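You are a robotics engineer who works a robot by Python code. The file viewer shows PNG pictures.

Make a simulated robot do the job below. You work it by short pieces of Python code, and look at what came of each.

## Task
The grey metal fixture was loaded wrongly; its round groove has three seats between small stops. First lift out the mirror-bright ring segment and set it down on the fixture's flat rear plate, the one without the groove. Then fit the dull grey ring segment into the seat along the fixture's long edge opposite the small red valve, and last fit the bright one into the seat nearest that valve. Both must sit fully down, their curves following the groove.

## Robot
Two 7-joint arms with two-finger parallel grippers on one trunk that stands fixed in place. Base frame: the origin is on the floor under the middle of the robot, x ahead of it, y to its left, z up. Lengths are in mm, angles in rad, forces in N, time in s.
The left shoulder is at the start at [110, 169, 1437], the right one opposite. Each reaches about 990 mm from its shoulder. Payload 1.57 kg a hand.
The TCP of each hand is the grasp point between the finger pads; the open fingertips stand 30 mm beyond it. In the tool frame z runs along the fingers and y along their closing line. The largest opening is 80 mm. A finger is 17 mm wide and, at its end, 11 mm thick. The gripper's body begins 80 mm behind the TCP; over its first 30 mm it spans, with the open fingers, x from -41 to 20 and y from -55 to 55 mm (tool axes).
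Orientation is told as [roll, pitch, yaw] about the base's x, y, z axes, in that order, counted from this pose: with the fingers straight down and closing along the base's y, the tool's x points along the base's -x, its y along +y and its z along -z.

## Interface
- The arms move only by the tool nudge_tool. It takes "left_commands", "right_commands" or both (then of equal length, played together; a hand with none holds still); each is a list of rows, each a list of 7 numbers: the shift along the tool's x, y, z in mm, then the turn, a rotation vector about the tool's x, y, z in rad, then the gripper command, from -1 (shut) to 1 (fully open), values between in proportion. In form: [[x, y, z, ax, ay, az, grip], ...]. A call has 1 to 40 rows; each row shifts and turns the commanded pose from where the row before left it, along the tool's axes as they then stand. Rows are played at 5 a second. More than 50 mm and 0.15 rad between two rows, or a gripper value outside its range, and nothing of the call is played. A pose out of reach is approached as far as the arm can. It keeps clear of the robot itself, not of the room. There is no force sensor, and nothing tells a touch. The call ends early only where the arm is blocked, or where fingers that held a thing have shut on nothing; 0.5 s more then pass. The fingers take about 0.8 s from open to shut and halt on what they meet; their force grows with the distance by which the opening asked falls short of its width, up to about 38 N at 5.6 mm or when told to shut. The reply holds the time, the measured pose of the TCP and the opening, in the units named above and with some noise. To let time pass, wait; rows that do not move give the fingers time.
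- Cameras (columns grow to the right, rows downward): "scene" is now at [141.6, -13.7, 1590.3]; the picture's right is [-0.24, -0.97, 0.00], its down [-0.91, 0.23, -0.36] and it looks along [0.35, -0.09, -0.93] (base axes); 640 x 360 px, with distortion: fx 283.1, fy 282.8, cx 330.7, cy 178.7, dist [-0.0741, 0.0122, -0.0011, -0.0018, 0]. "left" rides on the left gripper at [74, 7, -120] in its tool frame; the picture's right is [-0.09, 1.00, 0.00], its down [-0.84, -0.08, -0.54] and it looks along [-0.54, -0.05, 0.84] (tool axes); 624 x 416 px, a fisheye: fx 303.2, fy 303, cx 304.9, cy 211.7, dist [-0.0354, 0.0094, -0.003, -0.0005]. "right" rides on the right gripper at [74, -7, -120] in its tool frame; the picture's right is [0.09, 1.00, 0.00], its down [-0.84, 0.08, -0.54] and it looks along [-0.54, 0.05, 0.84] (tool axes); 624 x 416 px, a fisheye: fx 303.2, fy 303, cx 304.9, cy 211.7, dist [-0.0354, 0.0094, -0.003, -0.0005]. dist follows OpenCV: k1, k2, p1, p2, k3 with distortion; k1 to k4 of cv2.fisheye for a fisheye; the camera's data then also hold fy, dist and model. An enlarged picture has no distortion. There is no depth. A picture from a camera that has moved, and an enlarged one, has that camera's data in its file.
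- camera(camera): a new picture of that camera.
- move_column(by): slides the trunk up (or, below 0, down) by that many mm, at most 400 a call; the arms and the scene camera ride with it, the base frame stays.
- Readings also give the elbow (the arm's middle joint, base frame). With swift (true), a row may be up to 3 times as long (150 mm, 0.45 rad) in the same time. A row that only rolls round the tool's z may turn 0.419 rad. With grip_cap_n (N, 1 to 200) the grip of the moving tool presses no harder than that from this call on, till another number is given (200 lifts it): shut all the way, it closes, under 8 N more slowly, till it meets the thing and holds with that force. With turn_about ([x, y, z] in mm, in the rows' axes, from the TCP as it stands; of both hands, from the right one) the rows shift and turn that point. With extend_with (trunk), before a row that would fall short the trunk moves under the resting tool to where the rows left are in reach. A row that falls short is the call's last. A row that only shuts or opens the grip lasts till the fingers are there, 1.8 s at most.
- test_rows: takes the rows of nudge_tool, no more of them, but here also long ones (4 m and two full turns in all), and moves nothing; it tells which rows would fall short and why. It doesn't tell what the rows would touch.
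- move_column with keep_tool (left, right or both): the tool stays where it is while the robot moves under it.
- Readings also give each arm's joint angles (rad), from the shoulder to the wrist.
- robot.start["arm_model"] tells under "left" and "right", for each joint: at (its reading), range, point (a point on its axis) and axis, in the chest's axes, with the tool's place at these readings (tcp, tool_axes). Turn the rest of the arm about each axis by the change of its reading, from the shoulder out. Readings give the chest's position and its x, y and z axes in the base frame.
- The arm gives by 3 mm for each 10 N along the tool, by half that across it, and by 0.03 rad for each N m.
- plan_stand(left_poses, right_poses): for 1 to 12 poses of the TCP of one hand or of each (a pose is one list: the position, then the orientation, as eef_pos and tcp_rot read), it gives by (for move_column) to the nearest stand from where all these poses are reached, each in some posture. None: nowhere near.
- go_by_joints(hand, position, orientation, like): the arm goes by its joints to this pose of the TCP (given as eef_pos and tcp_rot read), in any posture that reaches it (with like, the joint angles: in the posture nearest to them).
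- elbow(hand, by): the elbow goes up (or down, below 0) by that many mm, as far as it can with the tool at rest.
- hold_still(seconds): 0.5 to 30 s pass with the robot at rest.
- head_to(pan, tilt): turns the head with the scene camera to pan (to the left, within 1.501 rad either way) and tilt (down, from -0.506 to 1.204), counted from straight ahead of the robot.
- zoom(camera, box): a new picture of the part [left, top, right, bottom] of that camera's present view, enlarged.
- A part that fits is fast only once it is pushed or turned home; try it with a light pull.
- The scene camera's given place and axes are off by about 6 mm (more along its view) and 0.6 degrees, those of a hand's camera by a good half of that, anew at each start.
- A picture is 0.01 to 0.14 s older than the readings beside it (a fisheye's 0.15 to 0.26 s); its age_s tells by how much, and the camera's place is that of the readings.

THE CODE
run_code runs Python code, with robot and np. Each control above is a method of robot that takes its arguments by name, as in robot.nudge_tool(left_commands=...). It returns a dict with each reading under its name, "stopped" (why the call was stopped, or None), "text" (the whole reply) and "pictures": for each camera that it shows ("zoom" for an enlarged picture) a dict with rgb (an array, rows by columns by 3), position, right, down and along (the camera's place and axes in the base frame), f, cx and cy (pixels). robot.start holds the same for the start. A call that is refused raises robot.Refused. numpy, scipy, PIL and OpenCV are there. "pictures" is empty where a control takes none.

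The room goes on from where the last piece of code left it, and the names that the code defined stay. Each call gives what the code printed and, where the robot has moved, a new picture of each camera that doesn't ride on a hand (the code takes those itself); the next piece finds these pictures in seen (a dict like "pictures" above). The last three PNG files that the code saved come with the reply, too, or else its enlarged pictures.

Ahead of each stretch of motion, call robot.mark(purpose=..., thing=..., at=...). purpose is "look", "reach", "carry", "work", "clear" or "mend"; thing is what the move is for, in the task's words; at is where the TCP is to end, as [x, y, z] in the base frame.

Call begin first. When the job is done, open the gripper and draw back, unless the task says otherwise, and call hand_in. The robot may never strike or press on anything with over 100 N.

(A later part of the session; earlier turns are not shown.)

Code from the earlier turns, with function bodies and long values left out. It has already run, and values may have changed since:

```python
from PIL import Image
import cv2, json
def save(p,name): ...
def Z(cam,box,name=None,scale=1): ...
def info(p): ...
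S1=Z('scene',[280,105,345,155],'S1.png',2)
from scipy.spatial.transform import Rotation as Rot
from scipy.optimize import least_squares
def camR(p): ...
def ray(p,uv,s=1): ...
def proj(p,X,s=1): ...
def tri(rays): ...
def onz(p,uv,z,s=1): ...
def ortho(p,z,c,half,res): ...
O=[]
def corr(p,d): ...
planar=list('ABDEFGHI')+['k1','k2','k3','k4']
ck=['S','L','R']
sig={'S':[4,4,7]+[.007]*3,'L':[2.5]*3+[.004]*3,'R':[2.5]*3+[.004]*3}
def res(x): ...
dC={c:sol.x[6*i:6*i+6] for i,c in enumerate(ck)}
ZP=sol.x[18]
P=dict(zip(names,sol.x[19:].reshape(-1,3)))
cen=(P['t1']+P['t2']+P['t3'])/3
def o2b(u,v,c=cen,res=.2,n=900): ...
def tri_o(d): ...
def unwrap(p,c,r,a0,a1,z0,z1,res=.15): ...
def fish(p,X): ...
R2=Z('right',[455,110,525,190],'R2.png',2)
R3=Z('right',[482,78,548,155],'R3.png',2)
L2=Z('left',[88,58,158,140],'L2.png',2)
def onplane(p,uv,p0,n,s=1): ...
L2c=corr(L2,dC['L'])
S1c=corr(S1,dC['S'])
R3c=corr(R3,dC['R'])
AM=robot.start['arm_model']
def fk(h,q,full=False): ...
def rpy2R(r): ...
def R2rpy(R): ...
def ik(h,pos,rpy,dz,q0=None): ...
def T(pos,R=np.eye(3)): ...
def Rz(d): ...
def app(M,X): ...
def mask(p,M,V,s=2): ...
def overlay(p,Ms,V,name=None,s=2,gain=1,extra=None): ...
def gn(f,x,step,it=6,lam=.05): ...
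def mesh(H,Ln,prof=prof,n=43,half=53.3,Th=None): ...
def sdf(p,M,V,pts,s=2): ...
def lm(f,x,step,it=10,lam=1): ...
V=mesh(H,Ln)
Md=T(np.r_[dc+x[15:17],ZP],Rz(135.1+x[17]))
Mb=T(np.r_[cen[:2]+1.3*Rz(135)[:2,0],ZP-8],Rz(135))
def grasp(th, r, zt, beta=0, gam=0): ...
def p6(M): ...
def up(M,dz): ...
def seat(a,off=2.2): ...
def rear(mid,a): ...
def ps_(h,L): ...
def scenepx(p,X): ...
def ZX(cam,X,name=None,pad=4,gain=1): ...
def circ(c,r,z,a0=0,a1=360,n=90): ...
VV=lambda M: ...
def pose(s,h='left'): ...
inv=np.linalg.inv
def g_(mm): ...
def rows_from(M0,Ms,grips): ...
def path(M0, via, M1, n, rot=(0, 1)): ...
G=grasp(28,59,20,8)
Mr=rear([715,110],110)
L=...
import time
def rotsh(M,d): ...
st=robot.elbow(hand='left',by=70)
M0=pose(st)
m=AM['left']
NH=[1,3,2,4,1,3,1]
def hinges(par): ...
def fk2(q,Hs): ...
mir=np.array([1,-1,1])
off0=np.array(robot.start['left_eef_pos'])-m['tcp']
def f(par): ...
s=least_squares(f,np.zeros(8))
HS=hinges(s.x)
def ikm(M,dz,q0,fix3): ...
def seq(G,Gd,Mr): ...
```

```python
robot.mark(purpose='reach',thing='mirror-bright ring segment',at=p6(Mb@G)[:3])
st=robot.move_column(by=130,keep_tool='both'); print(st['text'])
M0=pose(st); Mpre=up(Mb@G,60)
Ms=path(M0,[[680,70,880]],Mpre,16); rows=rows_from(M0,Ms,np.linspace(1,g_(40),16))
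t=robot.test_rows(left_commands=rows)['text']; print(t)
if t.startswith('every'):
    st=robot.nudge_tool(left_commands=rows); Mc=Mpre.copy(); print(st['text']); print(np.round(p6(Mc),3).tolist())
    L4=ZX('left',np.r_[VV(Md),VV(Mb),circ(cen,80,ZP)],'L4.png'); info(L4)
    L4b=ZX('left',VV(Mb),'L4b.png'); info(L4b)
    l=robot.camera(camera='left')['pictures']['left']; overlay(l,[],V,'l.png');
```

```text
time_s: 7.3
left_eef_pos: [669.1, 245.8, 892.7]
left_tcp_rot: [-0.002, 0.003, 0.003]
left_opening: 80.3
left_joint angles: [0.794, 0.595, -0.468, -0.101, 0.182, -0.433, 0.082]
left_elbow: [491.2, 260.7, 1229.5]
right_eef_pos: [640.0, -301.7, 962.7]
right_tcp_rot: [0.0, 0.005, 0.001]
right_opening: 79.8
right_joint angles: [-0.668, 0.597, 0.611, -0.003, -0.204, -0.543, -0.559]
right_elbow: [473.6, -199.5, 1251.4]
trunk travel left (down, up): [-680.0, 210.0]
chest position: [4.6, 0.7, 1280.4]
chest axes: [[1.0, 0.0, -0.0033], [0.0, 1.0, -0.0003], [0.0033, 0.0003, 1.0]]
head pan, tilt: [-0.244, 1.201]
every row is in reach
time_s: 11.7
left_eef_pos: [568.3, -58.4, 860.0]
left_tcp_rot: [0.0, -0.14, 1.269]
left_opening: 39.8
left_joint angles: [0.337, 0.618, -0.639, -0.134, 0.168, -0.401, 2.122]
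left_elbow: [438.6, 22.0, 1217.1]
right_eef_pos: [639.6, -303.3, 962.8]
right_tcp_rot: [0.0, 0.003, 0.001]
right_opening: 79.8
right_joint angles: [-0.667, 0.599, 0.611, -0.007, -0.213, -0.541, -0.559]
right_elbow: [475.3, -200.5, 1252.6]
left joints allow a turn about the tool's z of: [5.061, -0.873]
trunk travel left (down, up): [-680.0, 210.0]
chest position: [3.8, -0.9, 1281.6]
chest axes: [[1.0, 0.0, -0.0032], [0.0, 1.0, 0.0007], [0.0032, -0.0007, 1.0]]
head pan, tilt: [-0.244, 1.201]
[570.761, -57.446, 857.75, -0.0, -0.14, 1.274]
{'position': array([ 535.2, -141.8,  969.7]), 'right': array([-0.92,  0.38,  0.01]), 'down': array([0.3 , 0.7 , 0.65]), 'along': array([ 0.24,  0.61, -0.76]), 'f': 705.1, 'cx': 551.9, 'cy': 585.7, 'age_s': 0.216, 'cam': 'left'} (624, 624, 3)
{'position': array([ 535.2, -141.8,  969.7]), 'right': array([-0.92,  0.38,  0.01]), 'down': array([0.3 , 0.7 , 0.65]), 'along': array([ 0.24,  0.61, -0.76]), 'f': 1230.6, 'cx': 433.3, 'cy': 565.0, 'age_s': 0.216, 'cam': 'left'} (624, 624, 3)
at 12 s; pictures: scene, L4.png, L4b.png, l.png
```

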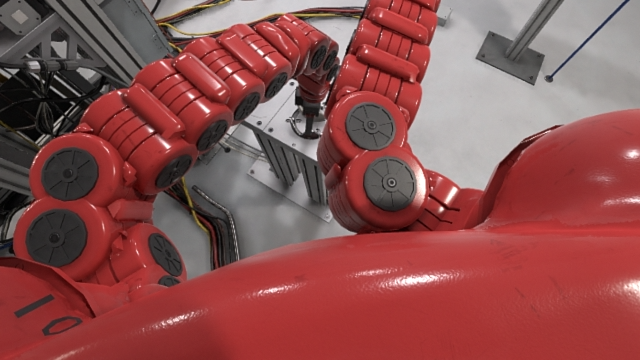

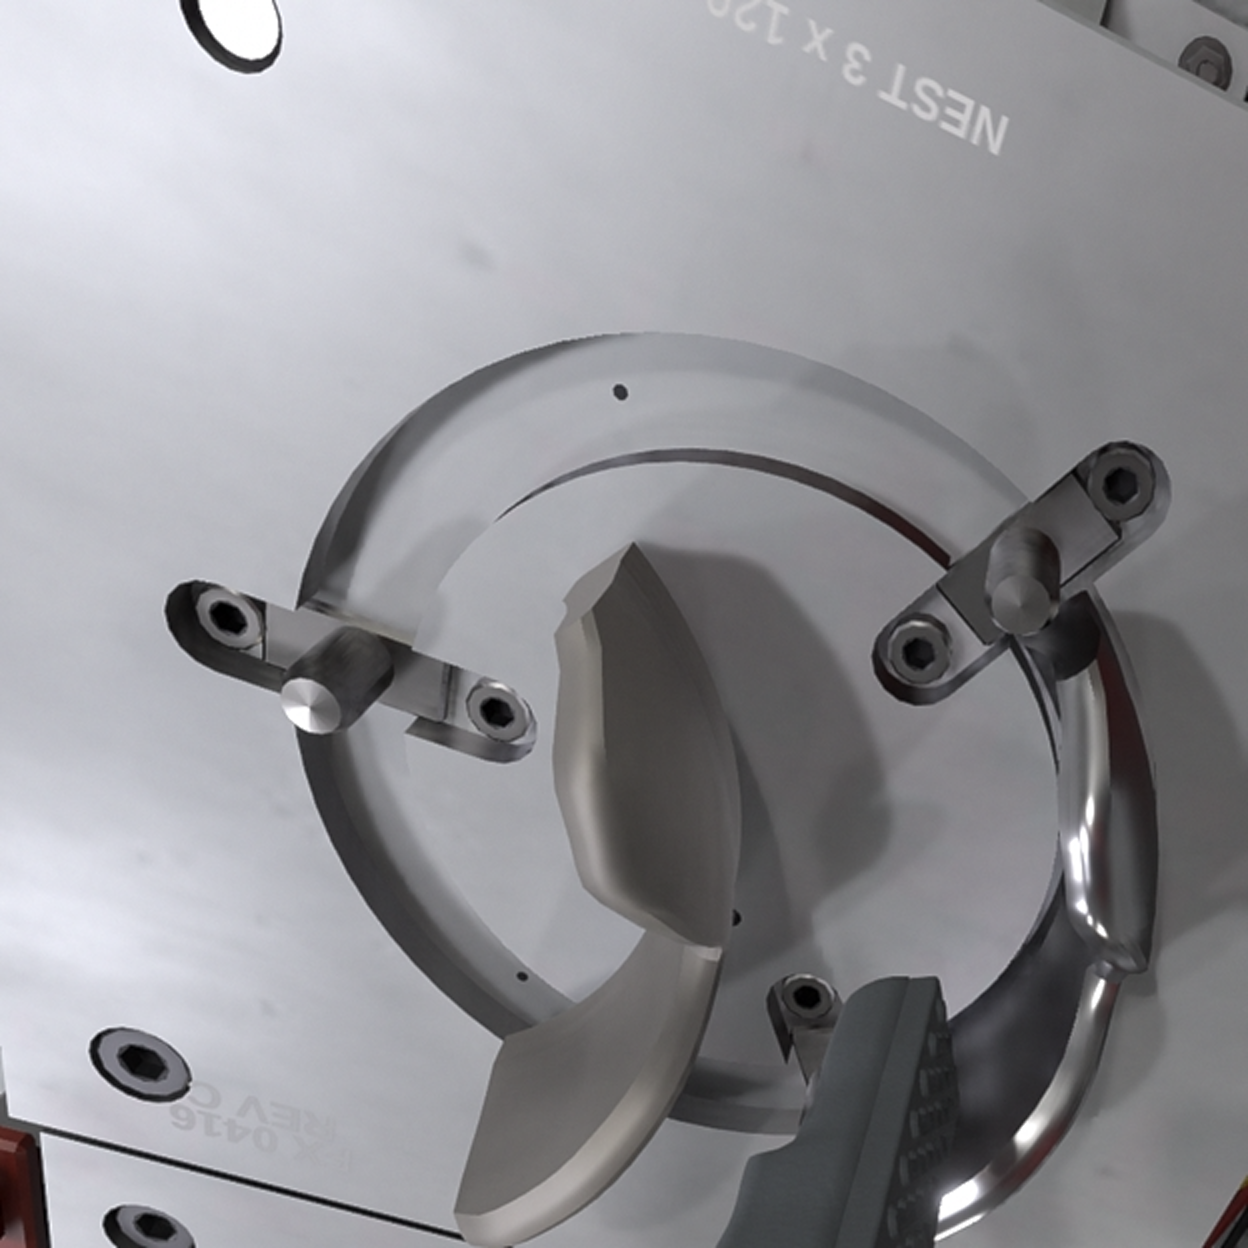

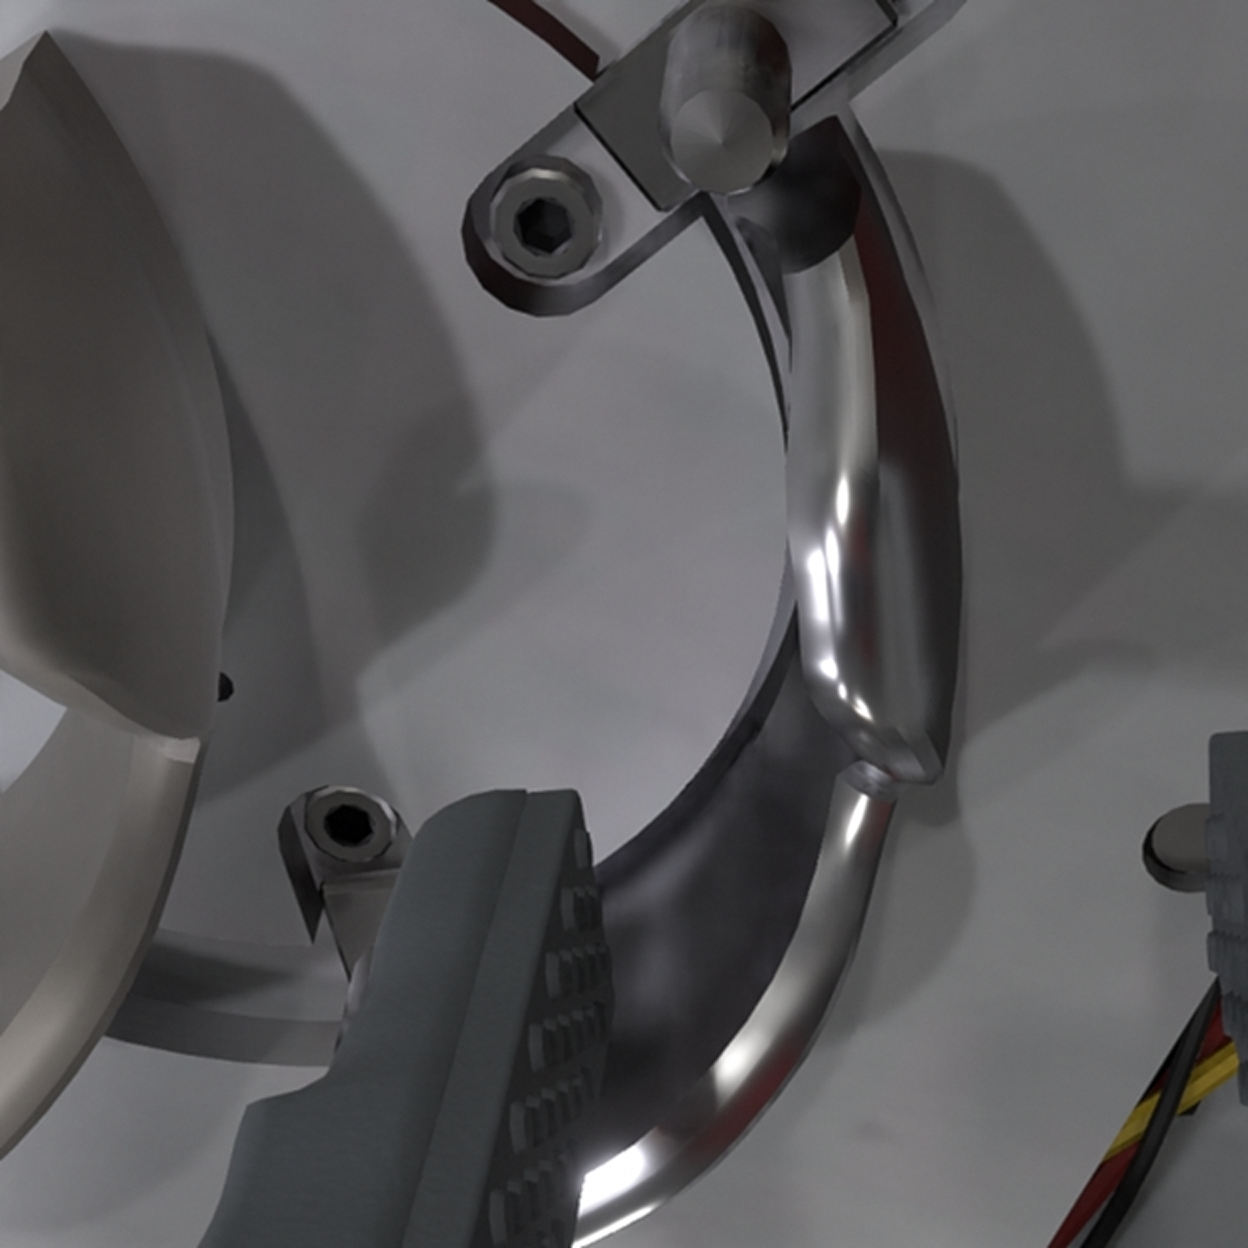

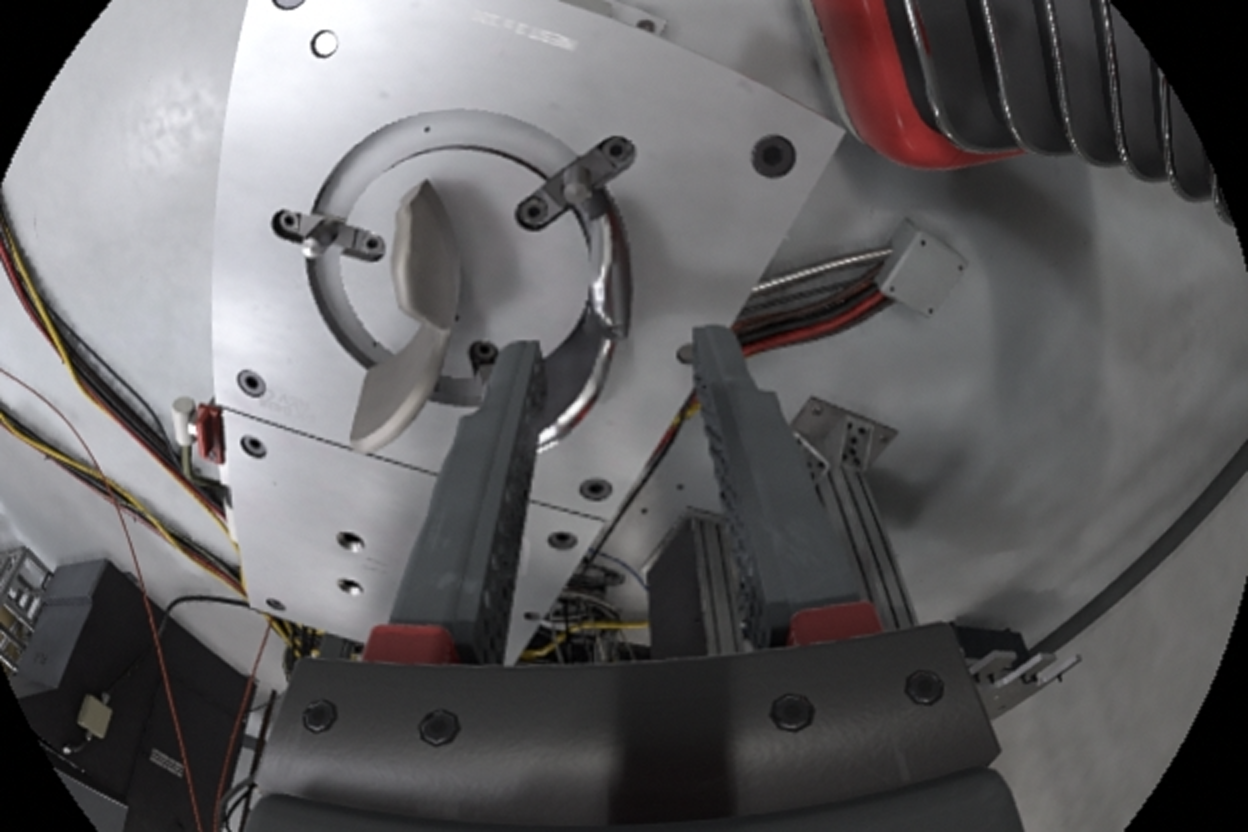

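```python
from scipy.signal import fftconvolve
def findc(p,X,rad,search=5,res=.1,dbg=False):
    rads=np.atleast_1d(rad); half=round(rads.max()+search+1)
    im=ortho(p,X[2],X,half,res); g=cv2.GaussianBlur(np.log(im.astype(np.float32).mean(2)+10),(0,0),1.5)
    gz=cv2.Sobel(g,cv2.CV_32F,1,0)/8+1j*cv2.Sobel(g,cv2.CV_32F,0,1)/8; a=np.abs(gz); F=gz**2/(a+1e-6)/(a+.04)
    F[cv2.dilate((im.sum(2)==0).astype(np.uint8),np.ones((9,9)))>0]=0
    n=im.shape[0]; best=None
    for r in rads:
        k=int(r/res)+6; yy,xx=np.mgrid[-k:k+1,-k:k+1]; w=np.exp(-(np.hypot(xx,yy)-r/res)**2/2/1.2**2); K=w*np.exp(-2j*np.arctan2(yy,xx))/w.sum()
        S=fftconvolve(F,K,'same').real; yy,xx=np.mgrid[:n,:n]; S[np.hypot(xx-n/2,yy-n/2)>search/res]=-1
        v,u=np.unravel_index(S.argmax(),S.shape)
        du=np.clip((S[v,u-1]-S[v,u+1])/2/(S[v,u-1]+S[v,u+1]-2*S[v,u]-1e-9),-.5,.5); dv=np.clip((S[v-1,u]-S[v+1,u])/2/(S[v-1,u]+S[v+1,u]-2*S[v,u]-1e-9),-.5,.5)
        if best is None or S[v,u]>best[1]: best=(np.array([X[0]-(v+dv-(n-1)/2)*res,X[1]-(u+du-(n-1)/2)*res,X[2]]),float(S[v,u]),float(r))
    return best+(im,) if dbg else best
P['C']=onz(S1c,(1088,302),ZP,2); P['C2']=onz(R3c,(923,359),ZP,2); P['c0']=onz(L2c,(828,782),ZP,2); P['h3']=np.r_[cen[:2]+58.6*Rz(135)[:2,0],748]
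RAD={**{k:7.4 for k in 'ABDEFGHI'},'C':5,'C2':5,'c0':1.6,'h1':1,'h2':1,'h3':1,**{k+i:4.8 for k in 'io' for i in '123'},**{'k'+i:8.5 for i in '1234'}}
CK={'left':'L','right':'R','scene':'S'}
def shots(cam):
    p=robot.camera(camera=cam)['pictures'][cam]; pc=corr(p,dC[CK[cam]]); Hh,W=p['rgb'].shape[:2]; out={}
    for k,r in RAD.items():
        uv=(scenepx if cam=='scene' else fish)(pc,circ(P[k],r+7,P[k][2],n=12)); c=uv.mean(0)
        if not(8<c[0]<W-8 and 8<c[1]<Hh-8): continue
        if cam!='scene' and (np.hypot(c[0]-305,c[1]-212)>295 or (c[1]>325 and 125<c[0]<500)): continue
        w=max(np.abs(uv-c).max(),22); b=[max(c[0]-w,0),max(c[1]-w,0),min(c[0]+w,W),min(c[1]+w,Hh)]
        out[k]=Z(cam,[int(v) for v in b])
    return p,out
t0=time.time(); pL,shL=shots('left'); print(time.time()-t0); tiles=[]
for k,q in shL.items():
    X,sc,r,im=findc(corr(q,dC['L']),P[k],RAD[k]*np.arange(.8,1.2,.02),dbg=True); print(k,X-P[k],round(sc,2),round(r,2),q['f'])
    n=im.shape[0]; cv2.circle(im,(int(n/2-(X-P[k])[1]*10),int(n/2-(X-P[k])[0]*10)),int(r*10),(0,255,0),1); im=cv2.resize(im,(240,240),interpolation=cv2.INTER_AREA); cv2.putText(im,k,(3,20),0,.7,(255,0,0),2); tiles.append(im)
while len(tiles)%5: tiles.append(tiles[0]*0)
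Image.fromarray(np.vstack([np.hstack(tiles[i:i+5]) for i in range(0,len(tiles),5)])).save('t.png')
```

```text
27.072917222976685
B [-0.77  4.8   0.  ] 0.18 7.1 2327.8
D [-3.4  3.5  0. ] 0.3 8.73 2327.8
E [1.6  4.51 0.  ] 0.74 7.4 2327.8
F [-0.53  4.8   0.  ] 0.27 5.92 2327.8
G [1.05 3.56 0.  ] 0.42 5.92 2327.8
I [2.83 3.65 0.  ] 0.16 5.92 2327.8
C [-2.38  2.05  0.  ] 0.85 4.3 1847.5
C2 [-2.1  4.4  0. ] 0.2 4.0 2327.8
c0 [-1.76  4.35  0.  ] 0.33 1.7 2327.8
h1 [0.32 4.81 0.  ] 0.73 1.0 2327.8
h2 [-2.04  3.32  0.  ] 0.81 1.0 2327.8
h3 [0.12 1.56 0.  ] 0.31 0.98 2327.8
i1 [-0.86  3.97  0.  ] 0.56 4.22 2327.8
i2 [-2.75  3.68  0.  ] 0.53 5.66 2327.8
i3 [-0.73  4.8   0.  ] 0.49 4.42 2327.8
o1 [-0.3   3.26  0.  ] 0.7 4.32 2327.8
o2 [-3.14  3.35  0.  ] 0.53 5.18 2327.8
o3 [ 1.36 -3.57  0.  ] 0.09 5.28 2327.8
k1 [ 3.67 -3.22  0.  ] 0.06 6.97 2327.8
k2 [-0.08  3.87  0.  ] 0.21 6.8 2327.8
k3 [3.41 3.02 0.  ] 0.03 9.35 2327.8
k4 [-0.04  4.25  0.  ] 0.27 6.8 2327.8
at 12 s; pictures: t.png
```

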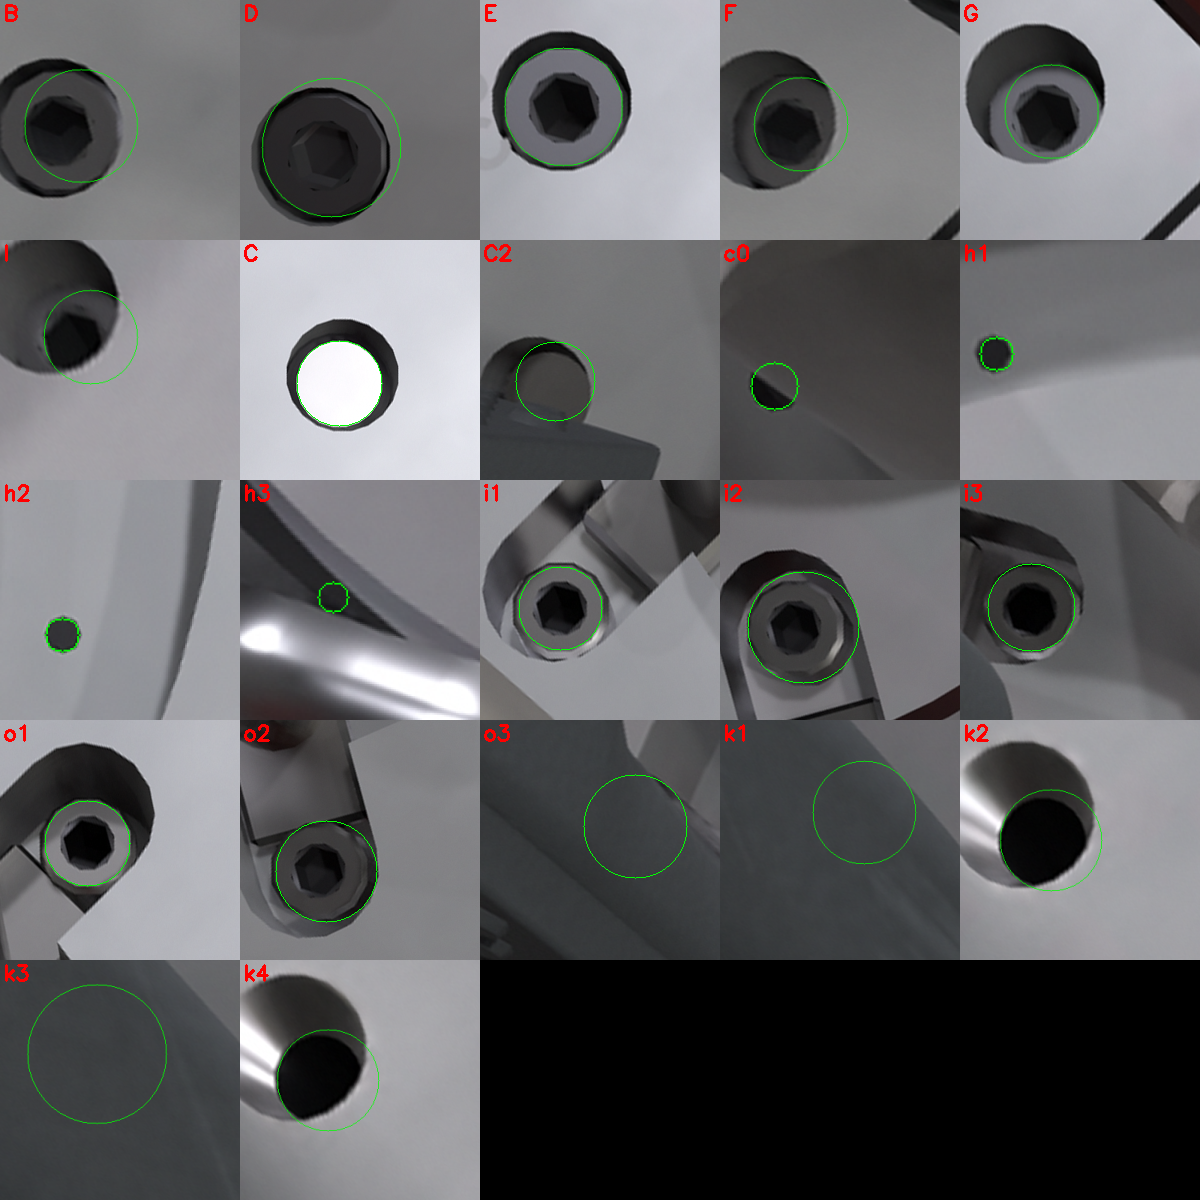

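```python
RAD.update({**{k:8.6 for k in 'ABDEFGHI'},'C':5.5,'C2':5.5,'c0':1.6,**{k+i:4.3 for k in 'io' for i in '123'},**{'k'+i:9.8 for i in '1234'}})
pR,shR=shots('right')
def show(sh,d,name,search=8,scan=True):
    tiles=[];out={}
    for k,q in sh.items():
        qc=corr(q,d); X,sc,r,im=findc(qc,P[k],RAD[k]*(np.arange(.94,1.061,.015) if scan else 1),search,dbg=True); 
        if scan: print(k,X-P[k],round(sc,2),round(r,2))
        out[k]=(q,proj(qc,X)[0],sc)
        n=im.shape[0]; cv2.circle(im,(int(n/2-(X-P[k])[1]*10),int(n/2-(X-P[k])[0]*10)),int(r*10),(0,255,0),1); im=cv2.resize(im,(240,240),interpolation=cv2.INTER_AREA); cv2.putText(im,k,(3,20),0,.7,(255,0,0),2); tiles.append(im)
    while len(tiles)%5: tiles.append(tiles[0]*0)
    if name: Image.fromarray(np.vstack([np.hstack(tiles[i:i+5]) for i in range(0,len(tiles),5)])).save(name)
    return out
fL=show(shL,dC['L'],'t.png'); print(); fR=show(shR,dC['R'],'t2.png')
R4=ZX('right',np.r_[VV(Mb),app(Mc,np.array([[0,35,30],[0,-35,30],[0,35,0],[0,-35,0]]))],'R4.png',gain=1.3)
```

```text
B [-0.49  7.8   0.  ] 0.46 8.21
D [-4.93  5.42  0.  ] 0.56 8.08
E [2.34 4.76 0.  ] 0.74 8.73
F [-0.05  7.9   0.  ] 0.21 8.08
G [3.24 5.54 0.  ] 0.73 8.73
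I [0.76 5.13 0.  ] 0.09 8.08
C [-1.54  1.76  0.  ] 0.83 5.58
C2 [-3.16  6.47  0.  ] 0.44 5.5
c0 [-1.76  4.35  0.  ] 0.33 1.7
h1 [0.34 5.04 0.  ] 0.81 0.98
h2 [-2.04  3.32  0.  ] 0.81 1.0
h3 [-2.18  5.68  0.  ] 0.44 1.06
i1 [-0.86  3.97  0.  ] 0.56 4.24
i2 [-2.68  4.86  0.  ] 0.45 4.56
i3 [-0.73  5.03  0.  ] 0.51 4.43
o1 [-0.32  3.25  0.  ] 0.7 4.36
o2 [-3.16  3.8   0.  ] 0.48 4.56
o3 [-4.99  5.95  0.  ] 0.11 4.04
k1 [4.31 0.36 0.  ] 0.06 9.21
k2 [2.9 7.3 0. ] 0.34 9.36
k3 [ 4.73 -3.75  0.  ] 0.05 9.36
k4 [-0.07  1.74  0.  ] 0.11 9.21

A [-1.17 -0.95  0.  ] 0.77 8.34
B [-0.58 -1.99  0.  ] 0.43 8.34
D [-0.4  -0.86  0.  ] 0.52 8.08
E [-1.48 -1.5   0.  ] 0.72 8.34
F [-0.81 -2.15  0.  ] 0.74 8.34
G [-1.65 -1.79  0.  ] 0.71 8.34
H [-1.4  -2.81  0.  ] 0.69 8.34
I [-2.05 -2.68  0.  ] 0.7 8.34
C [-1.2  -1.09  0.  ] 0.74 5.42
C2 [-0.77 -1.83  0.  ] 0.7 5.42
c0 [2.15 7.16 0.  ] 0.21 1.5
h1 [-1.06 -1.47  0.  ] 0.79 0.94
h2 [-1.12 -1.1   0.  ] 0.81 0.94
h3 [-1.54 -1.29  0.  ] 0.26 1.06
i1 [-1.2  -1.54  0.  ] 0.49 4.11
i2 [-1.45 -1.75  0.  ] 0.49 4.56
i3 [3.9 6.8 0. ] 0.26 4.04
o1 [-1.56 -1.37  0.  ] 0.56 4.17
o2 [-0.62 -1.12  0.  ] 0.57 4.36
o3 [-1.38 -3.47  0.  ] 0.53 4.24
k1 [-1.32 -2.39  0.  ] 0.56 9.51
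k2 [-1.42 -2.23  0.  ] 0.61 9.36
k3 [-1.6  -2.65  0.  ] 0.55 9.51
k4 [-1.78 -2.48  0.  ] 0.55 9.51
at 12 s; pictures: t.png, t2.png, R4.png
```

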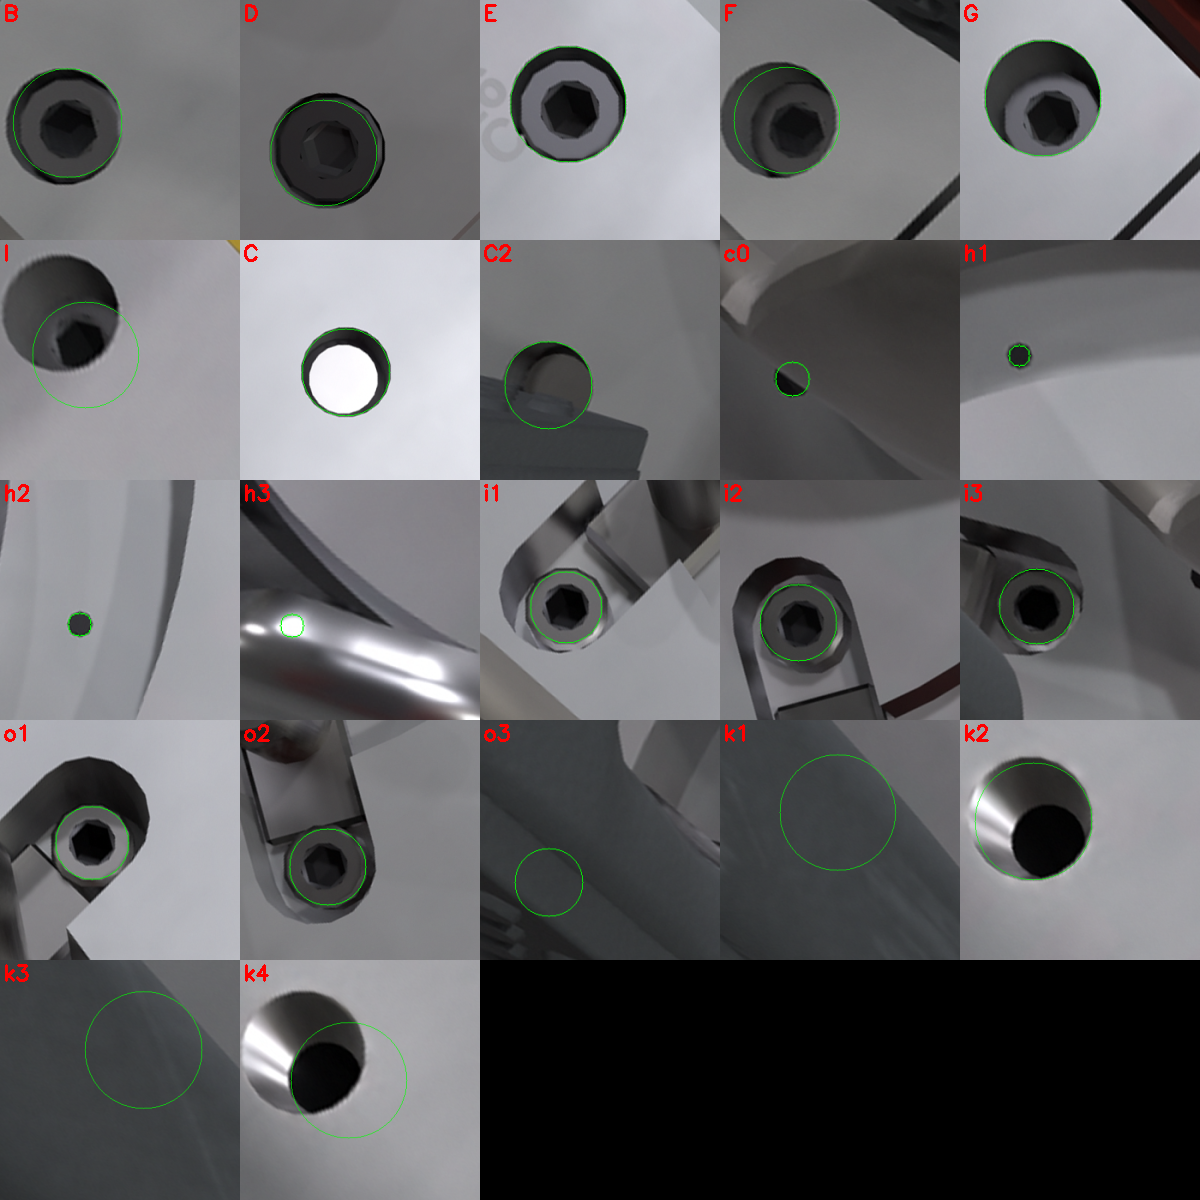

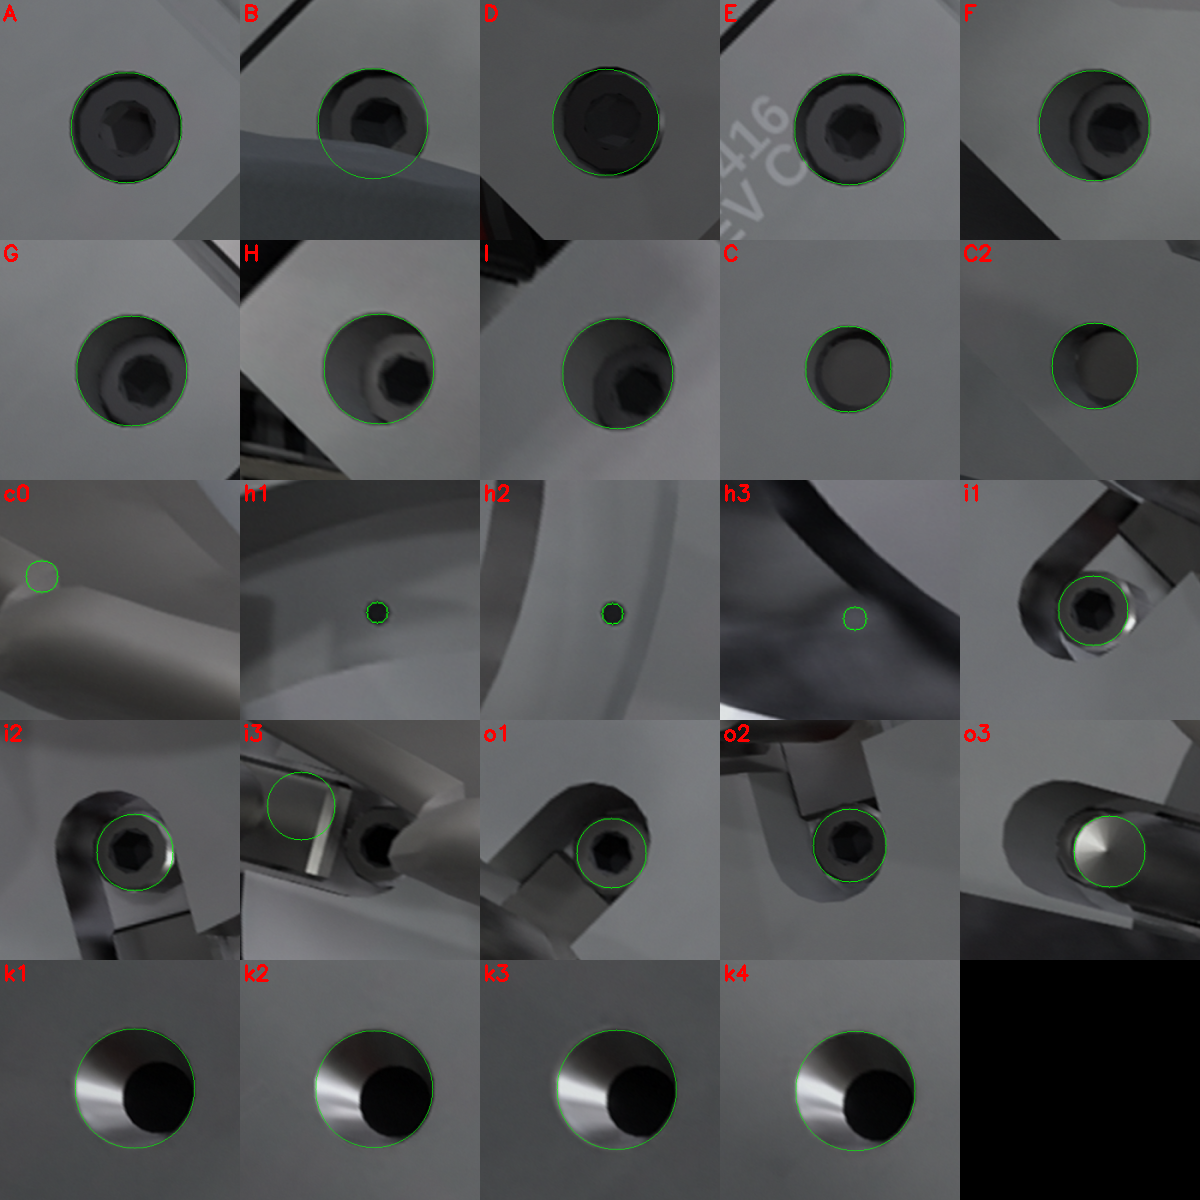

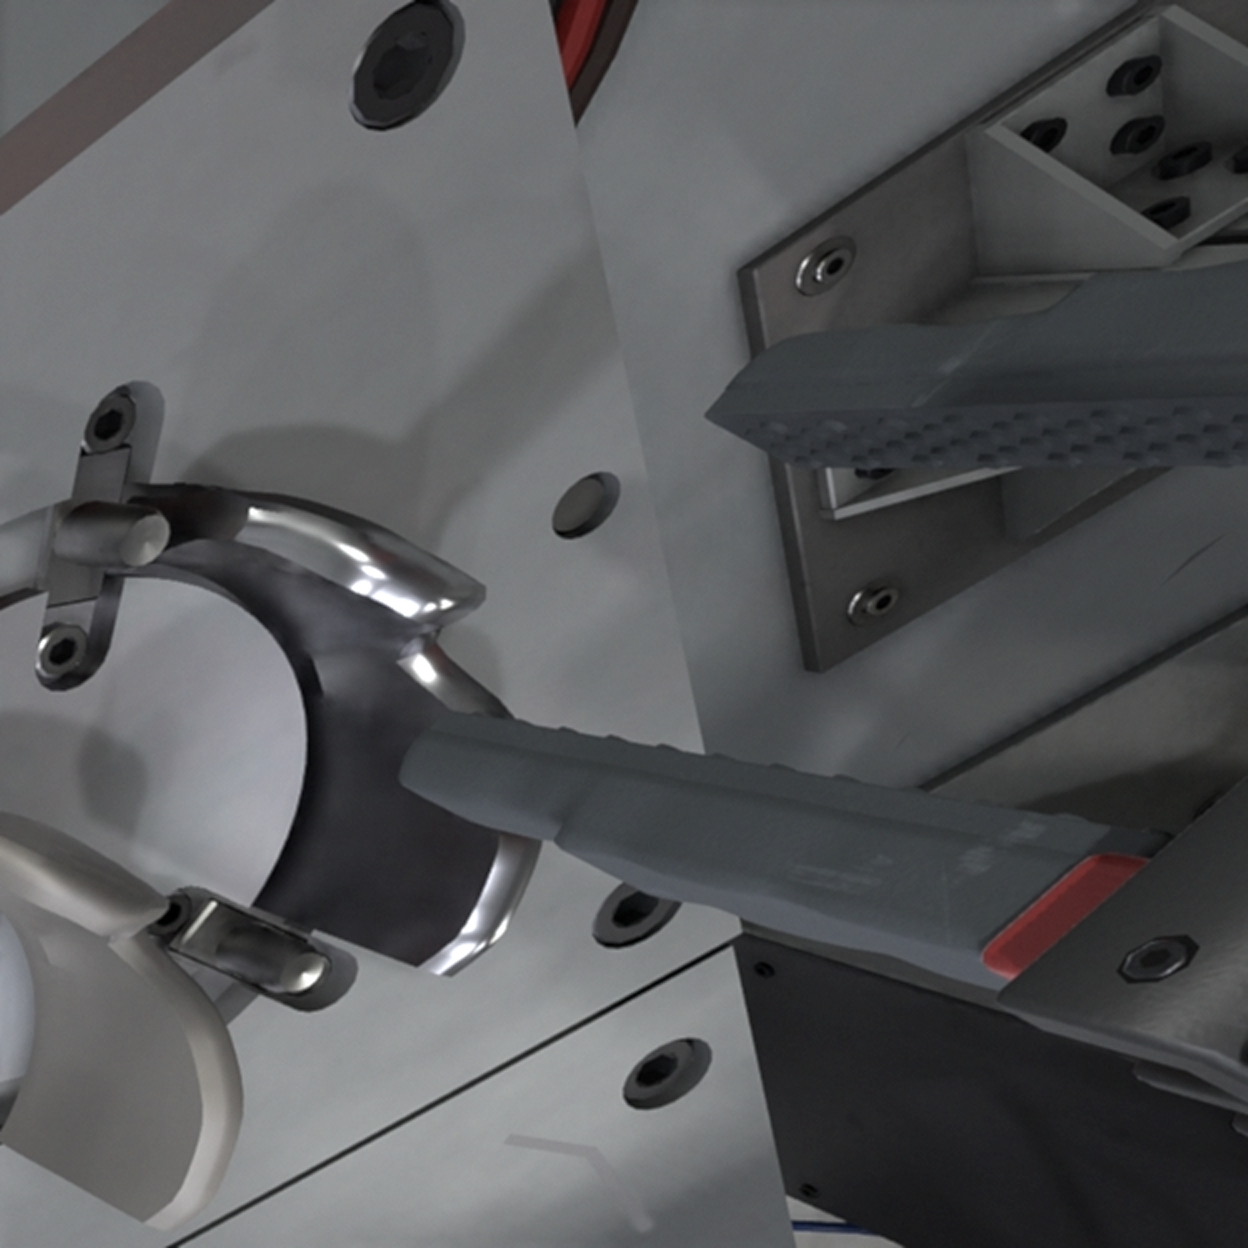

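```python
RAD.update({**{k:8.4 for k in 'ABDEFGHI'},'C':5.42,'C2':5.42,'c0':1.65,'h1':.95,'h2':.95,'h3':.95,**{k+i:4.25 for k in 'io' for i in '123'},**{'k'+i:9.5 for i in '1234'}})
def pnp(fe,d0,thr=.35,fs=.3):
    ks=[k for k,v in fe.items() if v[2]>thr]
    def e(d,k):
        q,uv,sc=fe[k]; return (proj(corr(q,d),P[k])[0]-uv)/q['f']*np.dot(P[k]-q['position'],q['along'])
    def f(d): return np.r_[np.concatenate([e(d,k)*(.5 if k[0] in 'io' else 1) for k in ks]),(d-d0)/np.array([5,5,5,.01,.01,.01])*.05]
    s=least_squares(f,d0,loss='cauchy',f_scale=fs,x_scale=[1,1,1,.004,.004,.004]); return s.x,{k:round(float(np.linalg.norm(e(s.x,k))),2) for k in ks}
def locate(sh,d0,name=None):
    fe=show(sh,d0,None,8,False); d,_=pnp(fe,d0,.4,1.)
    fe=show(sh,d,name,1.5,False); d,er=pnp(fe,d,.35,.15); print('loc',d[:3],np.degrees(d[3:]),er); return d,{k:fe[k] for k in er if er[k]<.6}
dL,fL=locate(shL,dC['L']); dR,fR=locate(shR,dC['R'])
O2=[(c,p,n,uv,s,1.5) for c,p,n,uv,s in O]+[('L4',q,k,uv,1,1.5 if k[0] in 'io' else .7) for k,(q,uv,sc) in fL.items() if k!='h3']+[('R4',q,k,uv,1,1.5 if k[0] in 'io' else .7) for k,(q,uv,sc) in fR.items() if k not in('h3','o3')]
O2+=[('S',S1,'C',(1088,302),2,1.5),('L',L2,'c0',(828,782),2,1.5),('S',S1,'c0',(575,369),2,1.5),('L4',L4,'t1',(311,706),2,1.5),('L4',L4b,'t2',(719,143),2,2)]
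names=sorted({o[2] for o in O2}); planar2=planar+['C','C2','c0']; vk=['S','L','R','L4','R4']
def res(x):
    d={c:x[6*i:6*i+6] for i,c in enumerate(vk)}; X=x[30:].reshape(-1,3); r=[]
    for c,p,n,uv,s,sg in O2: r+=list((proj(corr(p,d[c]),X[names.index(n)],s)[0]-uv)/sg)
    for c in ck: r+=list(d[c]/np.array(sig[c]))
    for n in planar2: r.append((X[names.index(n),2]-ZP)/.05)
    for n in 'ABDE': r+=list((X[names.index(n),:2]-P[n][:2])/.3)
    return np.array(r)
sol=least_squares(res,np.r_[dC['S'],dC['L'],dC['R'],dL,dR,np.array([P[n] for n in names]).ravel()],x_scale='jac',loss='soft_l1',max_nfev=15)
print(np.sqrt(np.mean(sol.fun**2)))
for i,c in enumerate(vk): print(c,sol.x[6*i:6*i+3],np.degrees(sol.x[6*i+3:6*i+6]))
for n,X in zip(names,sol.x[30:].reshape(-1,3)): print(n,X,X-P[n]); P[n]=X
dC={c:sol.x[6*i:6*i+6] for i,c in enumerate(vk)}; dL=dC['L4']; dR=dC['R4']
Mr_=pose(st)
for a,b in [((1210,738),(706,415)),((577,790),(425,735))]:
    X,e=tri([ray(corr(L4b,dL),a,2),ray(corr(R4,dR),b,2)]); print(X,e,app(inv(Mr_),X))
F1=Z('left',[245,140,385,280],'F1.png',2)
```

```text
loc [-4.8  -5.08  3.32] [ 0.08 -0.03 -0.08] {'B': 0.08, 'D': 0.68, 'E': 0.15, 'F': 0.09, 'G': 0.1, 'I': 0.09, 'C': 0.18, 'C2': 0.25, 'h1': 0.17, 'h2': 0.18, 'h3': 0.3, 'i1': 0.08, 'i2': 0.27, 'i3': 0.76, 'o1': 0.32, 'o2': 0.23, 'k2': 0.04, 'k4': 0.13}
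loc [-0.61  2.36 -0.99] [0.16 0.13 0.09] {'A': 0.08, 'B': 0.24, 'D': 0.11, 'E': 0.14, 'F': 0.14, 'G': 0.04, 'H': 0.24, 'I': 0.08, 'C': 0.11, 'C2': 0.23, 'h1': 0.16, 'h2': 0.18, 'i1': 0.22, 'i2': 0.73, 'o1': 0.24, 'o2': 0.24, 'o3': 1.22, 'k1': 0.08, 'k2': 0.11, 'k3': 0.1, 'k4': 0.11}
0.42886136393856444
S [-1.6  -0.86  2.  ] [-0.08 -0.13 -0.29]
L [ 0.21 -0.67 -0.09] [ 0.05 -0.14 -0.03]
R [-0.8   0.61 -0.04] [0.17 0.1  0.18]
L4 [-4.79 -5.06  3.29] [ 0.09 -0.03 -0.07]
R4 [-0.55  2.32 -1.04] [0.16 0.12 0.09]
A [ 630.86 -205.1   756.04] [-0.03 -0.06  0.04]
B [628.45  59.03 756.03] [ 0.06 -0.04  0.12]
C [ 629.96 -177.88  756.05] [-0.1  -0.11  0.  ]
C2 [560.11  -0.93 756.05] [-0.19 -0.19  0.  ]
D [503.76 -71.62 756.04] [-0.01 -0.   -0.06]
E [755.89 -70.74 756.04] [-0.02  0.1   0.06]
F [662.13  90.17 756.04] [0.05 0.06 0.06]
G [787.72 -38.31 756.04] [-0.01  0.08 -0.03]
H [780.1  210.04 756.04] [-0.13  0.04  0.07]
I [905.57  89.31 756.04] [-0.1  -0.15  0.04]
c0 [641.8  -54.72 756.04] [-0.18  0.01 -0.  ]
h1 [686.11 -56.3  748.09] [ 0.03 -0.04  0.2 ]
h2 [ 614.75 -128.09  748.17] [-0.17  0.09 -0.02]
i1 [656.65 -98.72 752.58] [-0.15  0.04  0.04]
i2 [593.1  -81.63 752.31] [-0.12  0.18  0.11]
i3 [639.05 -34.45 753.12] [0.05 0.04 0.05]
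k1 [746.14  84.87 756.05] [ 0.05  0.08 -0.13]
k2 [783.84  46.84 756.05] [ 0.07  0.02 -0.05]
k3 [782.64 122.59 756.04] [-0.09  0.   -0.08]
k4 [819.84  86.24 756.04] [-0.14  0.   -0.04]
o1 [ 684.02 -125.58  752.07] [-0.2   0.06 -0.19]
o2 [555.61 -91.42 752.04] [-0.01  0.16  0.05]
o3 [649.24   2.43 752.15] [-0.04  0.1   0.23]
t1 [ 671.04 -113.15  768.38] [ 0.17 -0.11  0.23]
t2 [572.84 -87.05 768.51] [ 0.36 -0.16  0.18]
t3 [644.62 -14.88 768.75] [0.01 0.05 0.06]
[549.46 -57.19 825.66] [0.046216160796916, 0.04621616079699202] [ 9.2  18.35 33.38]
[593.24 -64.39 817.63] [1.1318698939232663, 1.131869893923199] [  4.24 -25.59  42.19]
at 12 s; pictures: F1.png
```

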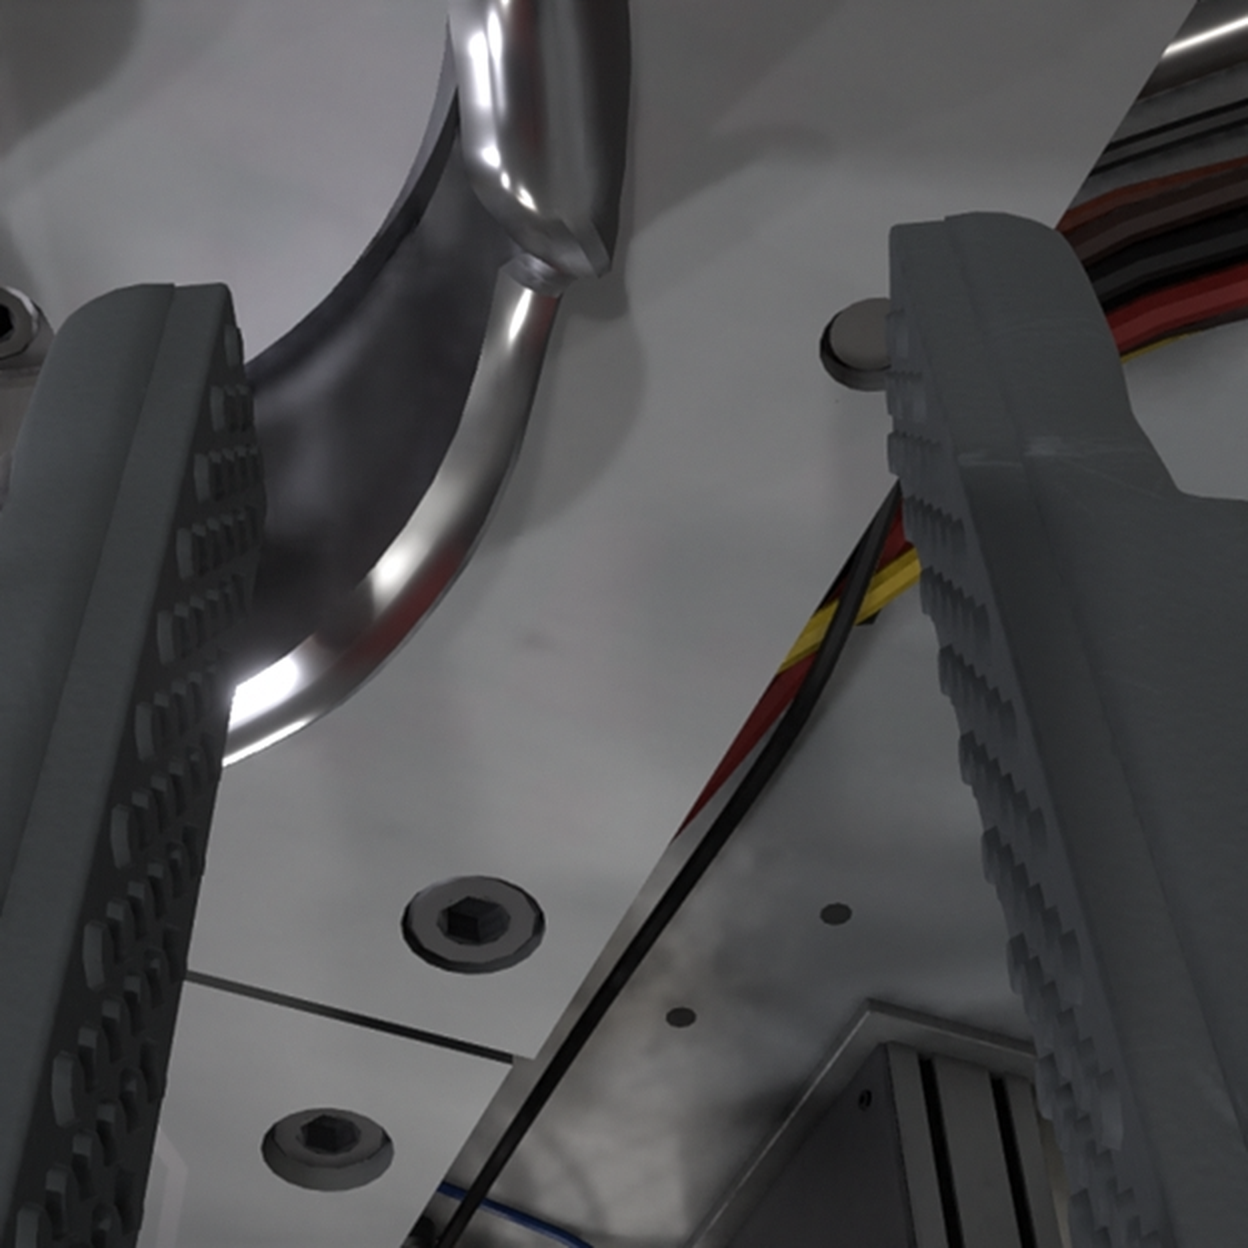

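```python
F1c=corr(F1,dL); R4c=corr(R4,dR); L4c=corr(L4,dL); L4bc=corr(L4b,dL)
R2c=corr(R2,dC['R']); L2c=corr(L2,dC['L']); S1c=corr(S1,dC['S']); R3c=corr(R3,dC['R'])
for uv in [(226,285),(890,228)]: print(app(inv(Mr_),onplane(F1c,uv,app(Mr_,np.array([0,0,33.4])),Mr_[:3,2],2)))
for uv in [(706,415),(785,462),(915,406),(1248,398),(1248,465),(1000,466)]: print(app(inv(Mr_),onplane(R4c,uv,app(Mr_,np.array([0,18.35,0])),Mr_[:3,1],2)))
cen=(P['o1']+P['o2']+P['o3']+P['i1']+P['i2']+P['i3']+P['t1']+P['t2']+P['t3'])/9; cen[2]=ZP; print(cen)
for r0 in (50.8,66.3):
    print(findc(L4c,cen,np.arange(r0-1,r0+1,.1),3,.1))
print([np.degrees(np.arctan2(*(P[k]-cen)[1::-1])).round(2) for k in ['o1','o2','o3','t1','t2','t3','h1','h2']])
Image.fromarray(ortho(L4c,ZP,cen,90,.15)).save('o.png')
overlay(L4c,[Md,Mb],V,'a.png');
```

```text
[  9.16 -23.49  33.4 ]
[ 9.25 18.33 33.4 ]
[ 9.3  18.35 33.28]
[-5.44 18.35 34.19]
[ 9.42 18.35  3.05]
[  8.17  18.35 -31.83]
[ -7.38  18.35 -21.3 ]
[-7.18 18.35  5.67]
[629.58 -71.61 756.04]
(array([629.31, -72.06, 756.04]), 0.37001599168314503, 50.60000000000001)
(array([629.71, -71.76, 756.04]), 0.3693787085478194, 66.29999999999994)
[np.float64(-44.75), np.float64(-165.0), np.float64(75.13), np.float64(-45.05), np.float64(-164.77), np.float64(75.14), np.float64(15.15), np.float64(-104.71)]
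at 12 s; pictures: o.png, a.png
```

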